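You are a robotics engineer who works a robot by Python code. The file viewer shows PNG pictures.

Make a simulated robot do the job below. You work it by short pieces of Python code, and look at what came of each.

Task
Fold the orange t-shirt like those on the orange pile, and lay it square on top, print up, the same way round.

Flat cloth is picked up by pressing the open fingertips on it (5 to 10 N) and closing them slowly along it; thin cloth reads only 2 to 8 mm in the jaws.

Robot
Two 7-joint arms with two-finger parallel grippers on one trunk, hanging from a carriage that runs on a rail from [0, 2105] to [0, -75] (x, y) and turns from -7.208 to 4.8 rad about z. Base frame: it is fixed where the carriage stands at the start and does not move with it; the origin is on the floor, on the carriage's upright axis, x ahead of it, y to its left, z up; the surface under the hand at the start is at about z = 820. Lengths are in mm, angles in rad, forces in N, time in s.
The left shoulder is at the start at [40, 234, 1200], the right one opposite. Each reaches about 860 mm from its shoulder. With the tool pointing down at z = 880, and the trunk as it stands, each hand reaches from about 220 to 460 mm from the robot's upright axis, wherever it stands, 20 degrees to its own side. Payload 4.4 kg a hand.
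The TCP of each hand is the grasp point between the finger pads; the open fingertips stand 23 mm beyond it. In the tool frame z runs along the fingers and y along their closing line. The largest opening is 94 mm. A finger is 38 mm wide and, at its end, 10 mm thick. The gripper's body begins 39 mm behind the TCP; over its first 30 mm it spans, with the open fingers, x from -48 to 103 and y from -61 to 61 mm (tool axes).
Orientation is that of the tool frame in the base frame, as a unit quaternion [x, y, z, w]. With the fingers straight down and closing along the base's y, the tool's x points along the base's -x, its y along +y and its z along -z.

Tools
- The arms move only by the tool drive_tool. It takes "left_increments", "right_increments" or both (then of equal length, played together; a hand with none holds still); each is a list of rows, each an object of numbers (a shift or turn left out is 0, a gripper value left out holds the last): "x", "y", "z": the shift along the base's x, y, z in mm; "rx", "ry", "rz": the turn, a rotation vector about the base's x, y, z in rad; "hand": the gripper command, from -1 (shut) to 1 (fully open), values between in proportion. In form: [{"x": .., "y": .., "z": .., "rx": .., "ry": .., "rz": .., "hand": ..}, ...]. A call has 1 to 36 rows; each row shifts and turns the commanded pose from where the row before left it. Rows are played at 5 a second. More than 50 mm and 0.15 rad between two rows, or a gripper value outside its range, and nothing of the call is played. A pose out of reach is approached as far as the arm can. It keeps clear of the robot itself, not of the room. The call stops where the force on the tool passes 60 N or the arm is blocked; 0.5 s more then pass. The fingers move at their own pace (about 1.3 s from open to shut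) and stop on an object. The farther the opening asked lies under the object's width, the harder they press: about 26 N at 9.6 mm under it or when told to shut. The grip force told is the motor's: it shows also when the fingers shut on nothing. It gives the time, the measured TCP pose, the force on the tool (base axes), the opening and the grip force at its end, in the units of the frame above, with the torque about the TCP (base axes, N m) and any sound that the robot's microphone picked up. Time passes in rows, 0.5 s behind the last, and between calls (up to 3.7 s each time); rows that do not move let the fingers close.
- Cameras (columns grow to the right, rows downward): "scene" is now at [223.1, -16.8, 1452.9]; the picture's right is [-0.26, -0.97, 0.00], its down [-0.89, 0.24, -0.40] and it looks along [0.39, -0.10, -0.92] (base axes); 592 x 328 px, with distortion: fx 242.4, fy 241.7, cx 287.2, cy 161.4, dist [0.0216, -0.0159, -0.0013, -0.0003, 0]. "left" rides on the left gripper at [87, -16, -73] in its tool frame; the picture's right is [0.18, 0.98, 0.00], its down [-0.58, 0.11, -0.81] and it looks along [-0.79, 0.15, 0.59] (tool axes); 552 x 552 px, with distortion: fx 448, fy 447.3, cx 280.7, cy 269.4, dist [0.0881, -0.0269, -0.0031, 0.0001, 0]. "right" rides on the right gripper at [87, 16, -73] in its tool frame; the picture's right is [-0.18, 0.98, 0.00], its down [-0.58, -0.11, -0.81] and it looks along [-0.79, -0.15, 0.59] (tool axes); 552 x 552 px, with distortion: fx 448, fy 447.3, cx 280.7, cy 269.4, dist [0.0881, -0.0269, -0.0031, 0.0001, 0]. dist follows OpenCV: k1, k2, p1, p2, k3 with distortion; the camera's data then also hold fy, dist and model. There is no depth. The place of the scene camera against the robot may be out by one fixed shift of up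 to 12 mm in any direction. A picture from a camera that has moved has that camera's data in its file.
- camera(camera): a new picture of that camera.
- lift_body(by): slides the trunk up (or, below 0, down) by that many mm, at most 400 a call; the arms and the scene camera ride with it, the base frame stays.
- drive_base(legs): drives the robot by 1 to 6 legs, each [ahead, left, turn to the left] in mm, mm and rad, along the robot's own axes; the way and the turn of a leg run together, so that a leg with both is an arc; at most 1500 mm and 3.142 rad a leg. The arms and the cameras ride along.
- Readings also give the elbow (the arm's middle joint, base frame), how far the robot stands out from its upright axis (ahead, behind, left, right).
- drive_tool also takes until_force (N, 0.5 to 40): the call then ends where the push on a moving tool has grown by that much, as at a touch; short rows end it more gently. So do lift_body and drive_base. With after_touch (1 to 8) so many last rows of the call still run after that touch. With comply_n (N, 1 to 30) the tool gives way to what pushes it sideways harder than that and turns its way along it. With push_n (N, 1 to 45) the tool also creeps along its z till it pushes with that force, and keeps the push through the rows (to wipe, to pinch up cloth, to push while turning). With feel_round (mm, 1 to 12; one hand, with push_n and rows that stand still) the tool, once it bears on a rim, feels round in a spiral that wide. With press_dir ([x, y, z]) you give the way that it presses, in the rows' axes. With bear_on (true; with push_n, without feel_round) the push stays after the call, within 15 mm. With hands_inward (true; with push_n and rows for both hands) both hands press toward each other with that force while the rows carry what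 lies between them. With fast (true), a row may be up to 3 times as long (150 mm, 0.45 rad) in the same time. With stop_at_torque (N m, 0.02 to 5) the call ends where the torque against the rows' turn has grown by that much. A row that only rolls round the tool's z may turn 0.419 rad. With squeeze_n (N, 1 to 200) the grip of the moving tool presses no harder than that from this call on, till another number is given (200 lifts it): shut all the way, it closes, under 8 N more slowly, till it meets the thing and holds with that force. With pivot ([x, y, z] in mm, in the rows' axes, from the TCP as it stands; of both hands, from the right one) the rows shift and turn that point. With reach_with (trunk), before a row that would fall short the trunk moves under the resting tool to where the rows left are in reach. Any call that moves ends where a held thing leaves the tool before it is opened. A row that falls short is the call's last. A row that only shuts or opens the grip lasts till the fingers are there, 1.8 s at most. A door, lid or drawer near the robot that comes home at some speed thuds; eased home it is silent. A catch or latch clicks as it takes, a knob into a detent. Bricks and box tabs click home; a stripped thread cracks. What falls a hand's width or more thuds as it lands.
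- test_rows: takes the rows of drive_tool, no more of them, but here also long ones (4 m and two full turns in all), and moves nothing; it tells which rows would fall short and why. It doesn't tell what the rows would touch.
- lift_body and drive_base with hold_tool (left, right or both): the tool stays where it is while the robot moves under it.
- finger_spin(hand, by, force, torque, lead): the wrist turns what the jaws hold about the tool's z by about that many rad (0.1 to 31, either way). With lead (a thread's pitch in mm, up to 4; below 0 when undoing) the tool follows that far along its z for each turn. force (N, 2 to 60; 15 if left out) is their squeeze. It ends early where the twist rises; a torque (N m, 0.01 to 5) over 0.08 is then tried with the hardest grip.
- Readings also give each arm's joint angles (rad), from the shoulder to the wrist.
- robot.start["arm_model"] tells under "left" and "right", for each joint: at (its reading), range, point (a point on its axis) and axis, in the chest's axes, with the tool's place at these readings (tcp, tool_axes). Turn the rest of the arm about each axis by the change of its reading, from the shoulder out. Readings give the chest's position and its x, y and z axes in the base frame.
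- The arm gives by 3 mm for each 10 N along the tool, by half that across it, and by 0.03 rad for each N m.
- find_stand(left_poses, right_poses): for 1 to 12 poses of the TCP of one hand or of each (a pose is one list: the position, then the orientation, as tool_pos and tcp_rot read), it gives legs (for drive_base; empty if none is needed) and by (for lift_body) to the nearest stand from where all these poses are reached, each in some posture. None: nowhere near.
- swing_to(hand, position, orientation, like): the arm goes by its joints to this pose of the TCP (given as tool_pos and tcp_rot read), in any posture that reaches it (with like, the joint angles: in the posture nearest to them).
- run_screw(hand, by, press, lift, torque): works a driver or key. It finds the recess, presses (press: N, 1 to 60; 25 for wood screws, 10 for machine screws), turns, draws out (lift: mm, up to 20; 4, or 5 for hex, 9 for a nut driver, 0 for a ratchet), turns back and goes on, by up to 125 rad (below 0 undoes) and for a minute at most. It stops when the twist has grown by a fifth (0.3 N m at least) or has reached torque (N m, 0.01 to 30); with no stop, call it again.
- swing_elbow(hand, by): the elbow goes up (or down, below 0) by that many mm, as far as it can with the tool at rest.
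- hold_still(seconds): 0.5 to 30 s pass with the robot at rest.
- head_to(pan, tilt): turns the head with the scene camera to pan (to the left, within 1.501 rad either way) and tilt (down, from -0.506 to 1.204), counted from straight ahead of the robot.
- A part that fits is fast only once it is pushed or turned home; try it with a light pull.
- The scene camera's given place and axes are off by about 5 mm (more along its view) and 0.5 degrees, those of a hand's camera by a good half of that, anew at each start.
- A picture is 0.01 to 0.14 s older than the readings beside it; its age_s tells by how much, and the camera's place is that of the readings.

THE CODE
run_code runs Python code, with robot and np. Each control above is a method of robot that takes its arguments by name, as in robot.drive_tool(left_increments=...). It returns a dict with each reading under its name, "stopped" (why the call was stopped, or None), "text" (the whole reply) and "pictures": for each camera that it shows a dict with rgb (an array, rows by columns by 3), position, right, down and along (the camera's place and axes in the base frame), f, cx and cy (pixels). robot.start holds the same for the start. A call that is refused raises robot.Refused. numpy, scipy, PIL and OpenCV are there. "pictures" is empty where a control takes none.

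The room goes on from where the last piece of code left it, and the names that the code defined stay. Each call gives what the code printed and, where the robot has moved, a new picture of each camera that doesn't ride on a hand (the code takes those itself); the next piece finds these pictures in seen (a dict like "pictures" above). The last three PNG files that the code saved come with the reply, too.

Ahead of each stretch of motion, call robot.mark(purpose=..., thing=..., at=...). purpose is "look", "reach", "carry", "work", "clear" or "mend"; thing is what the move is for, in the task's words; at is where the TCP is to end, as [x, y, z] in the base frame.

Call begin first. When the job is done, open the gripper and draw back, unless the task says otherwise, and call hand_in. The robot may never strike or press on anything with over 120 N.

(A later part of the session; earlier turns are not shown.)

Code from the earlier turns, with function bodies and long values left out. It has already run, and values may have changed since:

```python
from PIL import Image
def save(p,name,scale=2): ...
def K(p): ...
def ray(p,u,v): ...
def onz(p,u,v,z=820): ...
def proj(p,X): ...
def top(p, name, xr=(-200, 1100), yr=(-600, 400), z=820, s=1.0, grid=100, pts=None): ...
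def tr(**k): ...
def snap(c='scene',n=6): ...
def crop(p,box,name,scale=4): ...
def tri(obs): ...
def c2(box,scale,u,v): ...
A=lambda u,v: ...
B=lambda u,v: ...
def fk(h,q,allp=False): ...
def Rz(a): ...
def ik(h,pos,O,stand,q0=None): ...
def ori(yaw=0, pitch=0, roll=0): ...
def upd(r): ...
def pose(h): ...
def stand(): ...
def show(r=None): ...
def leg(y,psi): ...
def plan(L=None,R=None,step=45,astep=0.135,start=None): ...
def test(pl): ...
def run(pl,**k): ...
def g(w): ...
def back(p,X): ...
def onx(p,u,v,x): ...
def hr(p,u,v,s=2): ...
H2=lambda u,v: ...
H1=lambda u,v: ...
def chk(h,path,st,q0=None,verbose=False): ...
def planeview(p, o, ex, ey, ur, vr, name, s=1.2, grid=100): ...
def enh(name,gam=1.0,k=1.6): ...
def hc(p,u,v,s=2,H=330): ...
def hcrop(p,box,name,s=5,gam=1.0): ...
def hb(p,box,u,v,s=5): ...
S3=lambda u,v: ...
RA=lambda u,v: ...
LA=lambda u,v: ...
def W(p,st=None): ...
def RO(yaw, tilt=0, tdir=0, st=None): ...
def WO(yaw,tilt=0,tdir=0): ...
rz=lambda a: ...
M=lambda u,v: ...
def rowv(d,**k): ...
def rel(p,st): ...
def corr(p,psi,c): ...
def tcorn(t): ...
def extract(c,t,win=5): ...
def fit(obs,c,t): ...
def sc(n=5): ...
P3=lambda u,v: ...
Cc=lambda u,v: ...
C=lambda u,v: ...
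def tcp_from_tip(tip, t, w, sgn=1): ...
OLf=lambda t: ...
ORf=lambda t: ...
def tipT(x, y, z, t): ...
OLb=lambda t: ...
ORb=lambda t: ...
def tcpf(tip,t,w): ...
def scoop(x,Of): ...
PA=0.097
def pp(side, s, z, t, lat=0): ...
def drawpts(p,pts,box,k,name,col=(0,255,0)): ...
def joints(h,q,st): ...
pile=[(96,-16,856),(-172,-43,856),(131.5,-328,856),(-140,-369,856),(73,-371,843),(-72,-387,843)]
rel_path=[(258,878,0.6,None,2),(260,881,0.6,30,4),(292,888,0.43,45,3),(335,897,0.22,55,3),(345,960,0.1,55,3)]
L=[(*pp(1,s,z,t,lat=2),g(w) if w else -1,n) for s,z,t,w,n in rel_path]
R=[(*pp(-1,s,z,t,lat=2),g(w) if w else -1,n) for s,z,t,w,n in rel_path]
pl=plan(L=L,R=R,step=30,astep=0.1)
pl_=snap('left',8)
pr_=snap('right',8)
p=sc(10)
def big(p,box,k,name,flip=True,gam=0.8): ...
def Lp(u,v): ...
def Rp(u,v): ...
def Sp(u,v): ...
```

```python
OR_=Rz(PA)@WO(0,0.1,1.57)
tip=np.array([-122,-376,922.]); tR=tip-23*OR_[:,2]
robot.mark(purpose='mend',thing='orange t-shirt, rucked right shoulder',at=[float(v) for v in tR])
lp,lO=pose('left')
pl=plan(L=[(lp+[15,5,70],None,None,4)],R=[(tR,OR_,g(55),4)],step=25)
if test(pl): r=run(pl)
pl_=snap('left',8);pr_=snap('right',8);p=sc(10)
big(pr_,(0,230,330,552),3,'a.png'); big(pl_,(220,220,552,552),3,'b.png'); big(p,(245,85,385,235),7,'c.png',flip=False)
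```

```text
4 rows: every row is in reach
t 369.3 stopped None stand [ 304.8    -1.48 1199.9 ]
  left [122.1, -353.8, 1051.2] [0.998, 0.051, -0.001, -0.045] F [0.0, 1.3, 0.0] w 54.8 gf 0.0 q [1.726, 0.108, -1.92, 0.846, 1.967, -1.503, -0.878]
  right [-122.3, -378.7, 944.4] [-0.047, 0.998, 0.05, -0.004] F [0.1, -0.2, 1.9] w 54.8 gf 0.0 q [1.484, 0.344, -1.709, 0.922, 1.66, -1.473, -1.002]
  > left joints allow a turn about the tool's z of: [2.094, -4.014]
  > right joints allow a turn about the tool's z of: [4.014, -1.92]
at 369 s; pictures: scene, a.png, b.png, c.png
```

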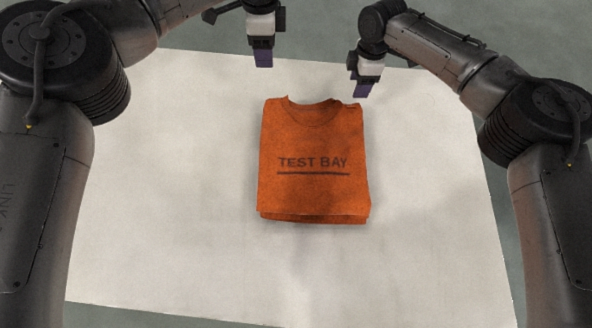

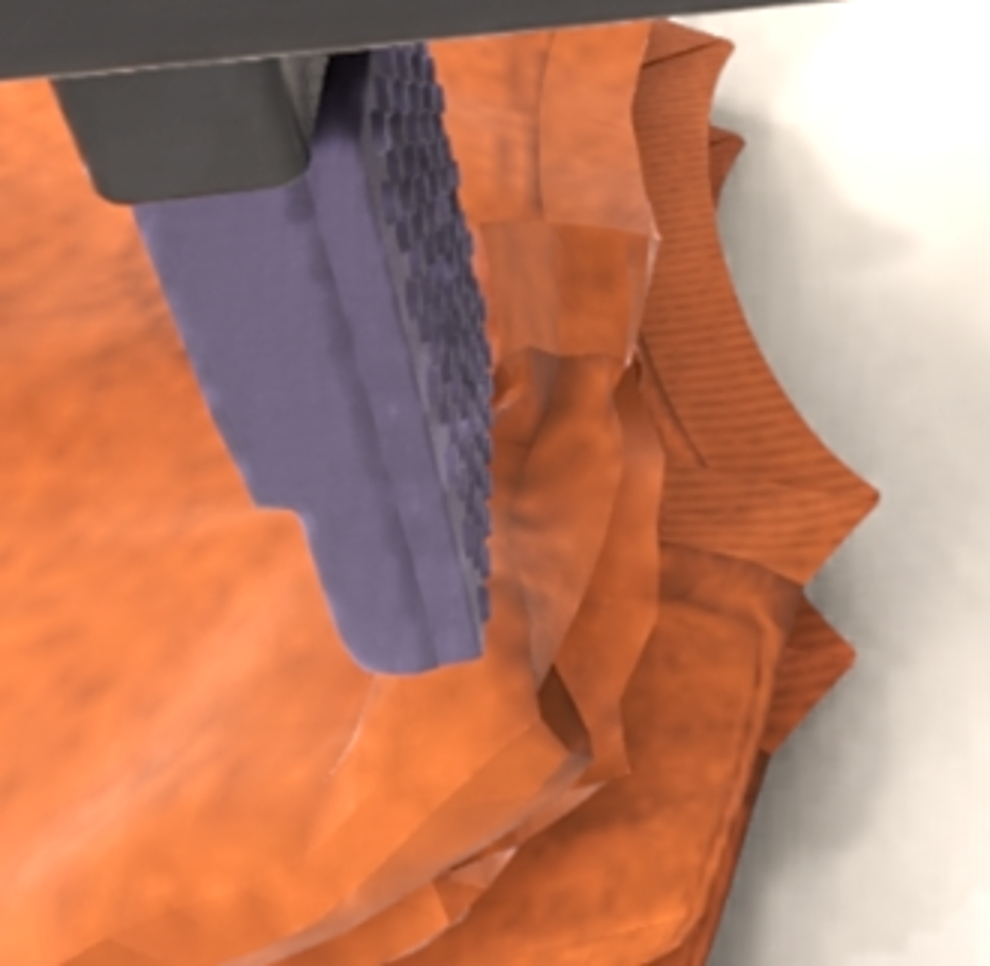

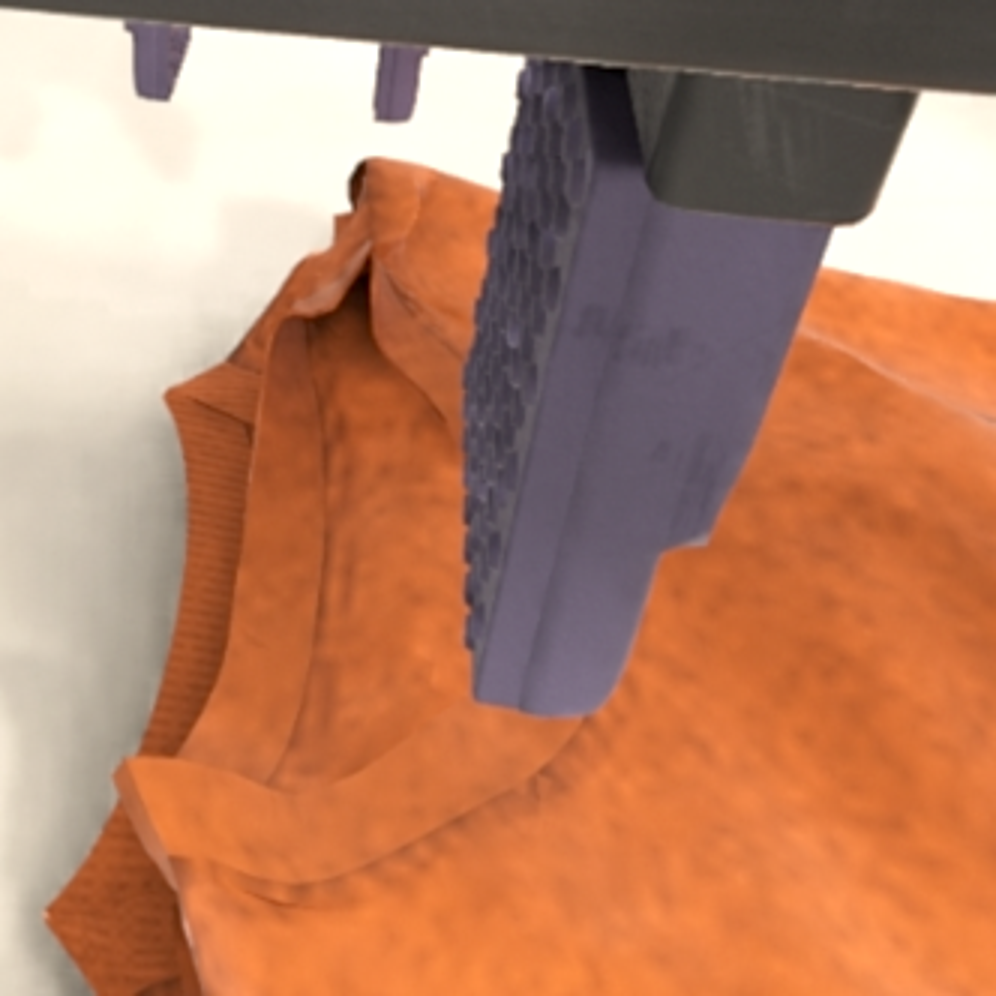

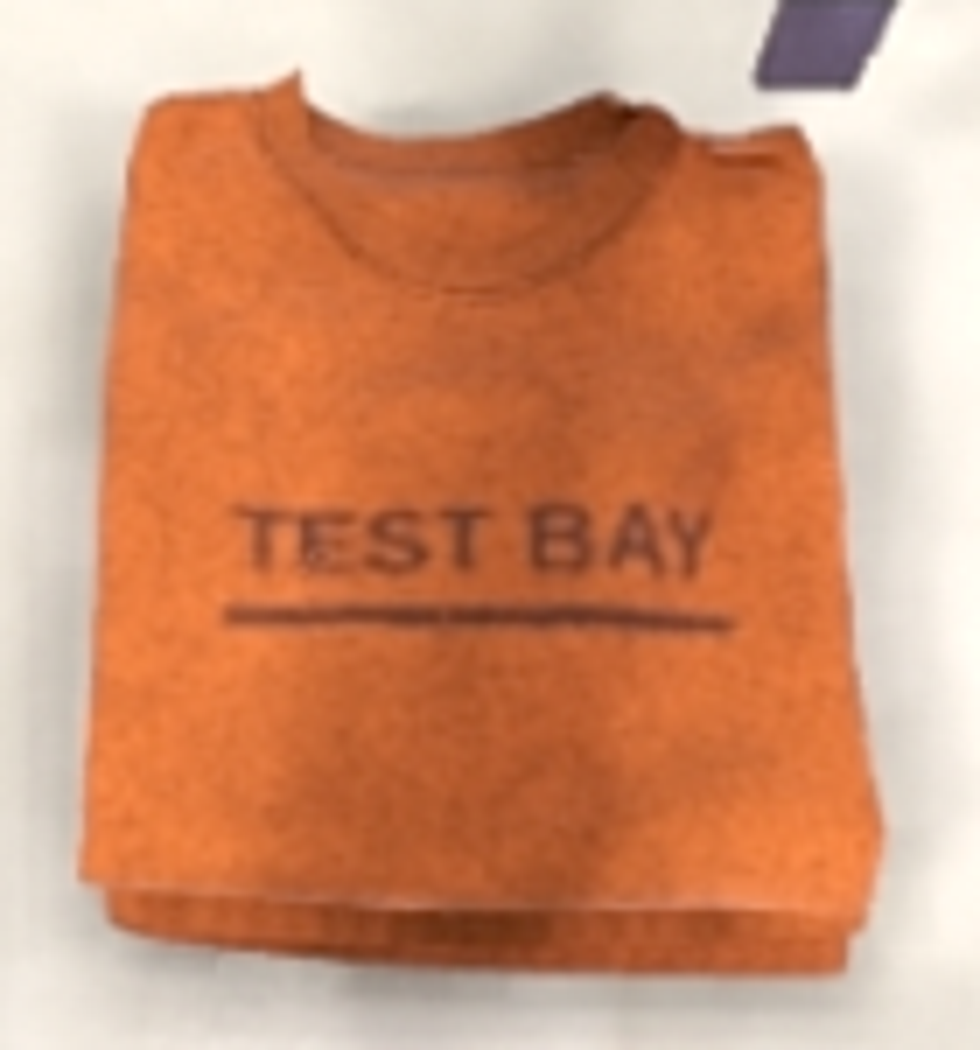

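```python
for n,o in dict(corner=[Lp(358,168),Rp(588,760)],corner3=[Lp(358,168),Rp(588,760),Sp(797,130)],under=[Lp(337,218),Rp(628,772)],under2=[Lp(303,262),Rp(664,460)],pileR=[Lp(166,397),Rp(879,494)],ourR=[Lp(288,318),Rp(658,236)],
   fc=[Lp(372,245),Rp(490,222)],ridge=[Lp(432,172),Rp(375,680)],pileL=[Lp(46,915),Rp(733,46)]).items():
    X,e=tri(o); print(n,X.round(1),e)
O=pose('right')[1];t=pose('right')[0]
print('inner tip',t+23*O[:,2]+32.4*O[:,1],'outer',t+23*O[:,2]-32.4*O[:,1])
```

```text
corner [-133.  -348.2  887.4] [array([-0., -0.]), array([-0.1,  0. ])]
corner3 [-135.6 -349.1  889.2] [array([0.1, 3.2]), array([-1.5, -4.6]), array([-1.2,  0.6])]
under [-126.2 -350.1  872.2] [array([-0.8, -0.1]), array([-2.1,  0.5])]
under2 [ -90.1 -355.4  881.2] [array([-0.5, -0.1]), array([-1.2,  0.2])]
pileR [ -66.1 -384.5  838.2] [array([-1. , -0.3]), array([-1.7,  0.5])]
ourR [ -55.2 -355.   890.2] [array([0.7, 0.1]), array([ 1.3, -0.2])]
fc [ -70.2 -337.4  909. ] [array([-1., -0.]), array([-2. ,  0.2])]
ridge [-126.5 -327.3  896.7] [array([ 0.7, -0.1]), array([ 2. , -0.3])]
pileL [  79.2 -367.4  837.3] [array([-2.9, -0.9]), array([-2.3,  0.6])]
inner tip [-125.62 -344.32  924.76] outer [-119.57 -408.51  918.27]
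at 369 s; pictures: none, as the robot has not moved
```

```python
def inner(P,O=OR_,w=55): return np.array(P,float)-23*O[:,2]-(w/2+5)*O[:,1]
way=[((-112,-327,912),2),((-110,-331,890),2),((-109,-339,874),2),((-108,-350,866),2),((-107,-355,865),2),((-106,-362,885),2),((-118,-366,925),2)]
pl=plan(R=[(inner(P),OR_,g(55),n) for P,n in way],step=25)
if test(pl): r=run(pl)
pl_=snap('left',8);pr_=snap('right',8);p_b=p;p=sc(10)
big(pr_,(0,230,330,552),3,'a.png'); big(pl_,(220,220,552,552),3,'b.png'); big(p,(245,85,385,235),7,'c.png',flip=False)
```

```text
14 rows: every row is in reach
t 372.6 stopped None stand [ 304.9    -1.48 1198.7 ]
  left [122.1, -353.9, 1050.8] [0.998, 0.051, -0.002, -0.046] F [-0.3, 0.2, -0.6] w 54.8 gf 0.1 q [1.74, 0.103, -1.953, 0.845, 2.0, -1.491, -0.887]
  right [-114.5, -400.1, 945.0] [-0.047, 0.998, 0.05, 0.001] F [1.4, 0.3, 0.0] w 54.8 gf 0.0 q [1.471, 0.251, -1.684, 0.726, 1.662, -1.492, -1.105]
  > right joints allow a turn about the tool's z of: [4.014, -1.745]
at 373 s; pictures: scene, a.png, b.png, c.png
```

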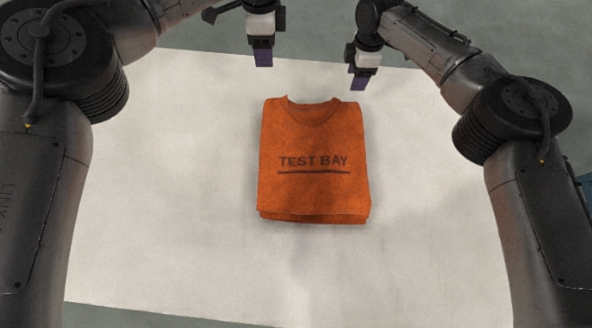

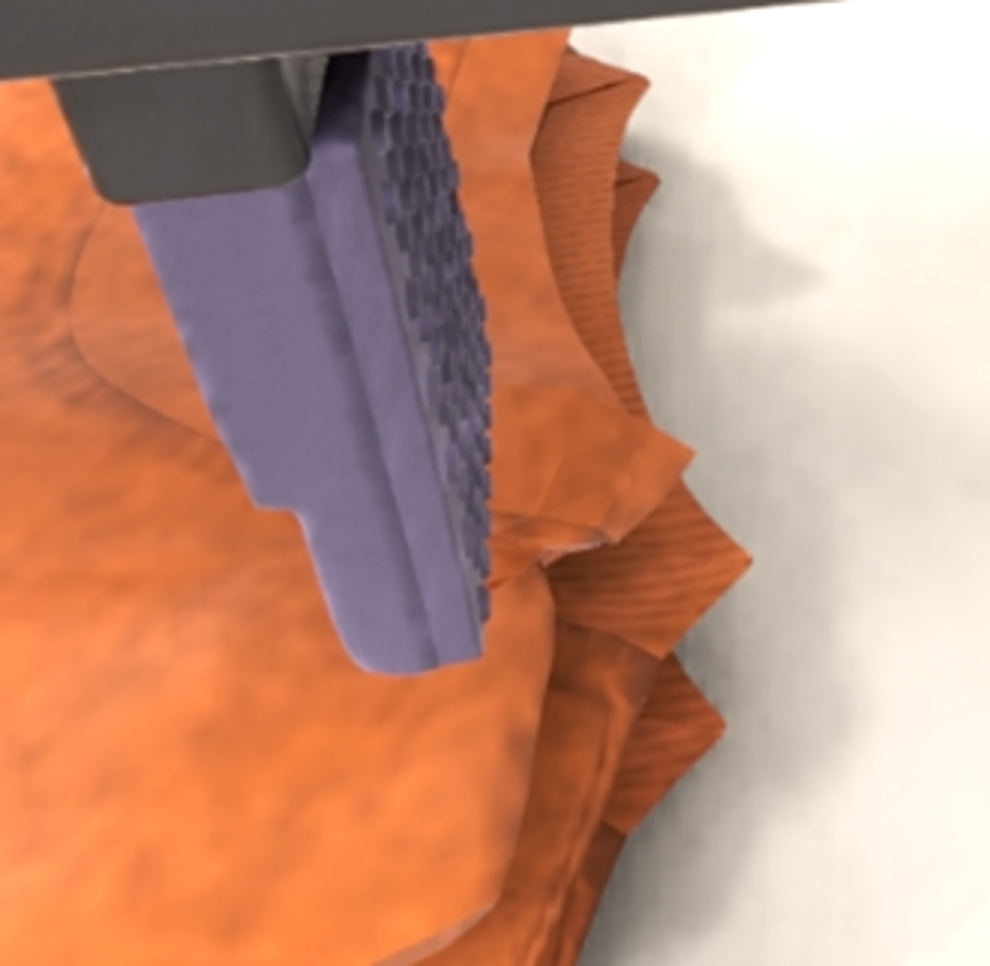

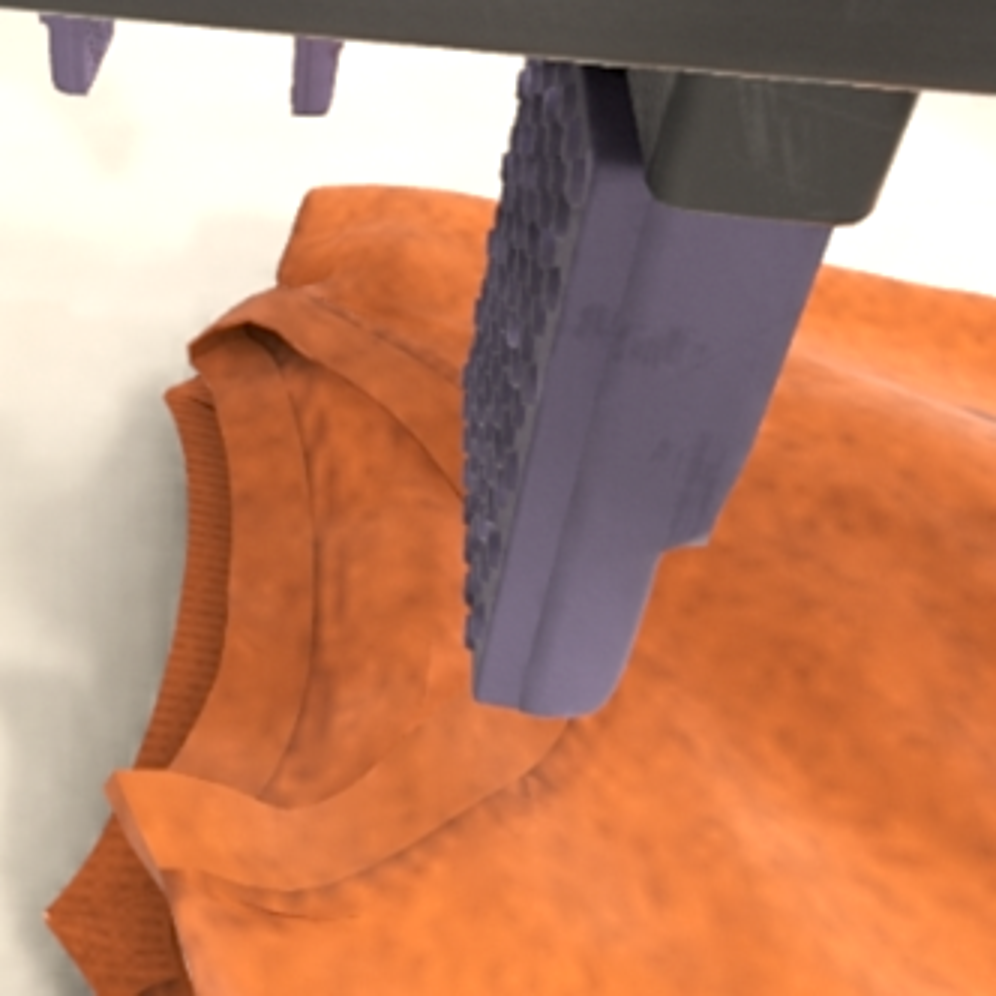

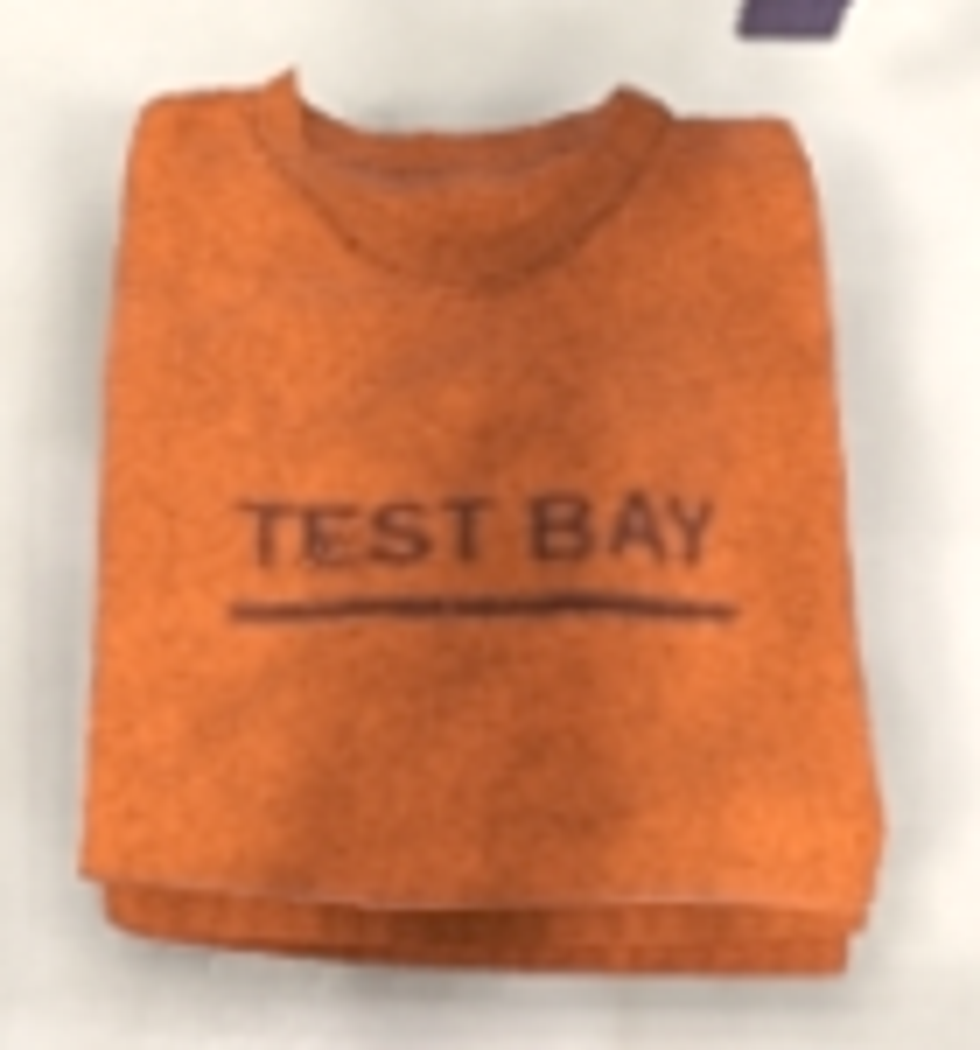

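```python
for n,o in dict(ourR=[Lp(190,350),Rp(695,454)],pileR=[Lp(166,397),Rp(751,560)],shoulder=[Lp(310,192),Rp(495,905)],pileL=[Lp(46,915),Rp(650,81)],ourL=[Lp(108,783),Sp(294,68)]).items():
    X,e=tri(o); print(n,X.round(1),e)
lp,lO=pose('left');rp,rO=pose('right')
tl=np.array([215,-300,1085.]);trr=np.array([-225,-335,1085.])
robot.mark(purpose='clear',thing='orange t-shirt',at=[float(v) for v in trr])
pl=plan(L=[(lp+[30,12,18],None,1.0,2),(tl,None,1.0,4)],R=[(rp+[-25,12,60],None,1.0,2),(trr,None,1.0,4)],step=35)
if test(pl): r=run(pl)
p=sc(10);pl_=snap('left',6);pr_=snap('right',6)
top(p,'a.png',xr=(-260,220),yr=(-450,80),z=872,s=1.8,grid=50,pts=pile)
Image.fromarray(np.hstack([pl_['rgb'][::-1,::-1],pr_['rgb'][::-1,::-1]])).save('b.png')
big(p,(245,85,385,235),7,'c.png',flip=False)
```

```text
ourR [ -63.1 -378.7  861.9] [array([-1.4, -0.2]), array([-2.5,  0.7])]
pileR [ -65.7 -384.1  838.4] [array([-1.3, -0.2]), array([-2.3,  0.7])]
shoulder [-131.  -359.4  875.8] [array([-1.6,  0. ]), array([-4.9,  1.4])]
pileL [  79.6 -367.2  838.1] [array([-3. , -0.7]), array([-2.4,  0.7])]
ourL [  68.4 -364.1  878.4] [array([2.5, 7.5]), array([-1.1,  1. ])]
6 rows: every row is in reach
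t 374.2 stopped None stand [ 304.8    -1.48 1199.8 ]
  left [215.1, -300.4, 1085.0] [0.998, 0.051, -0.001, -0.045] F [-0.4, 0.4, 0.2] w 93.9 gf 0.0 q [1.866, 0.421, -1.97, 1.26, 1.977, -1.466, -0.81]
  right [-225.2, -334.5, 1085.0] [-0.052, 0.997, 0.049, 0.001] F [-0.3, -0.3, 0.2] w 93.9 gf 0.1 q [1.717, 0.675, -1.691, 1.297, 1.749, -1.651, -0.967]
  > left joints allow a turn about the tool's z of: [2.094, -4.014]
  > right joints allow a turn about the tool's z of: [4.014, -1.92]
at 374 s; pictures: scene, a.png, b.png, c.png
```

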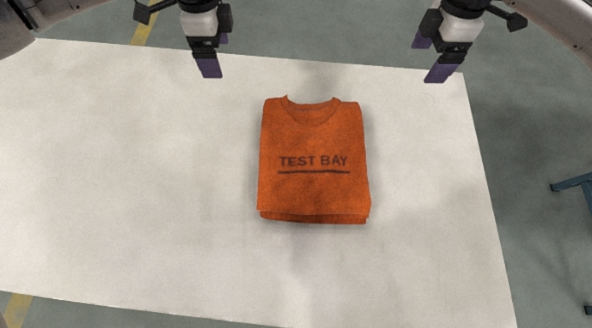

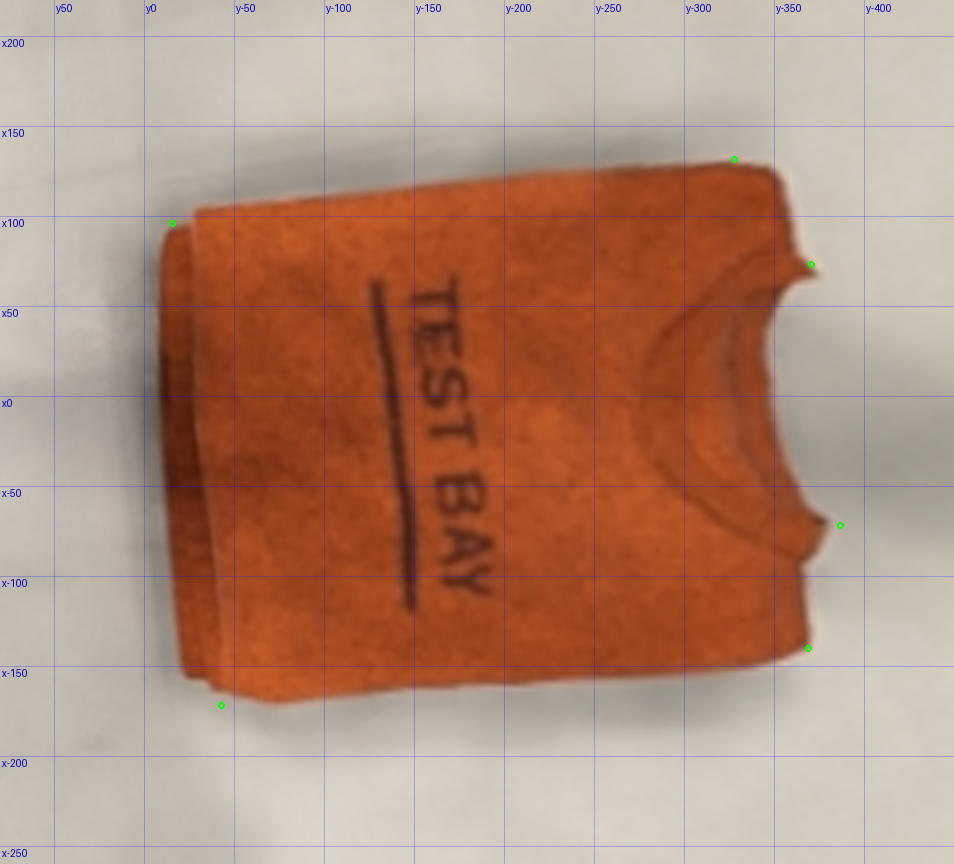

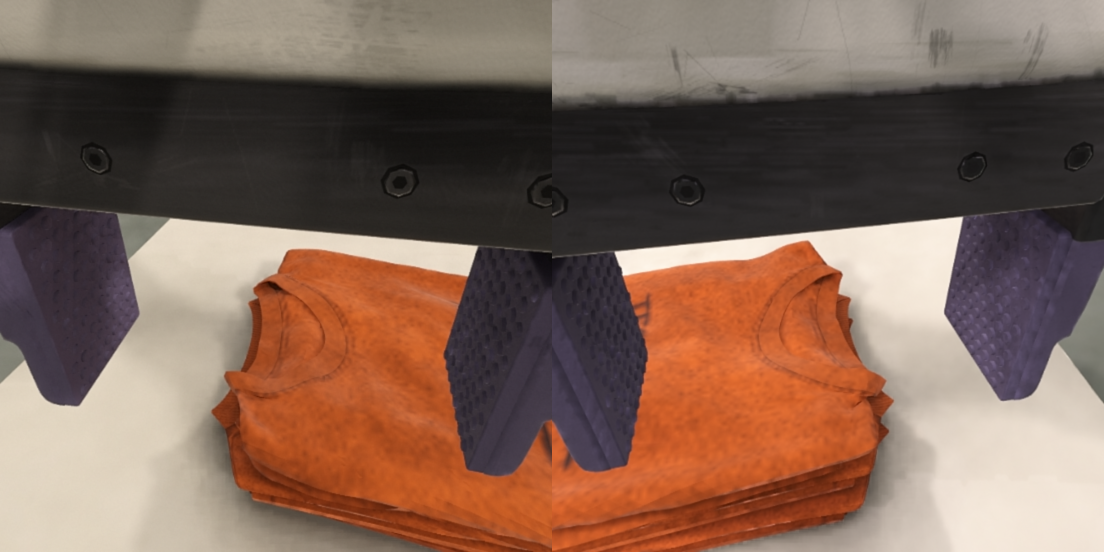

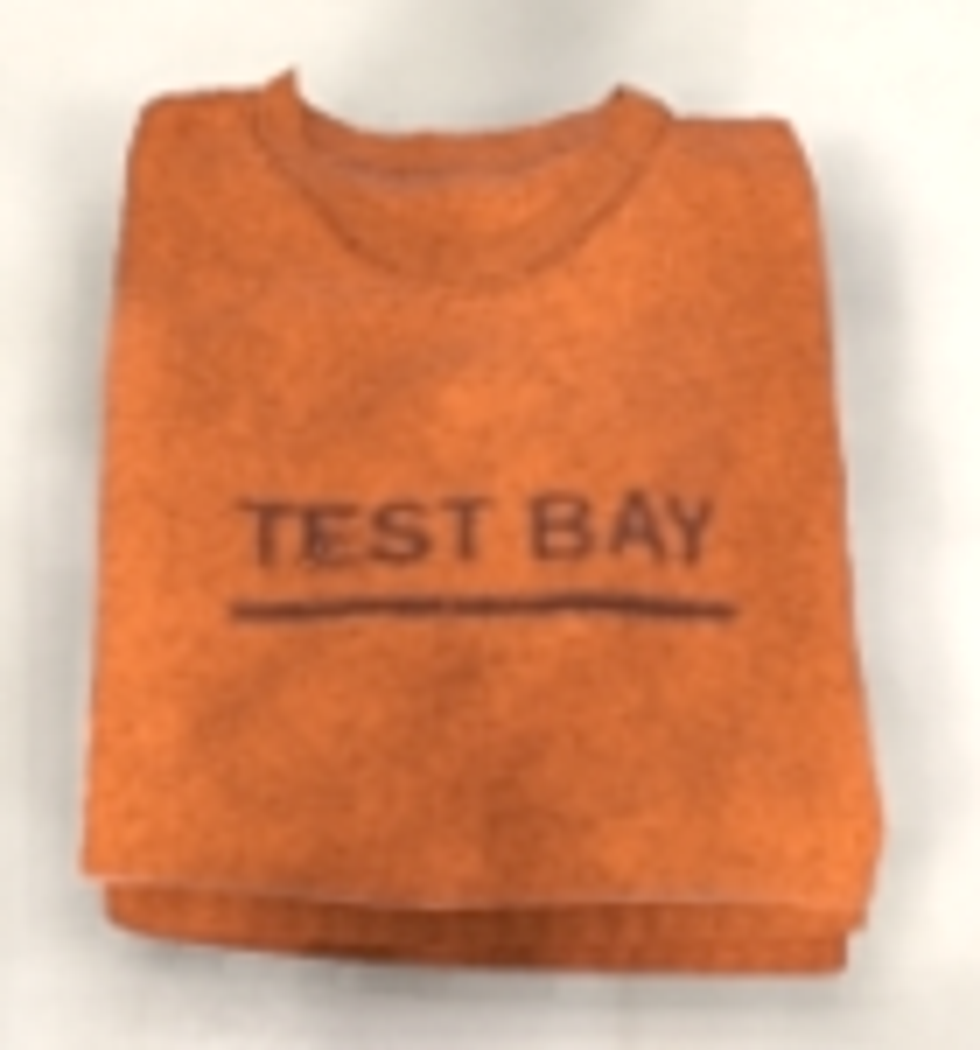

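Request:
hand_in()

```text
Handed in.
```

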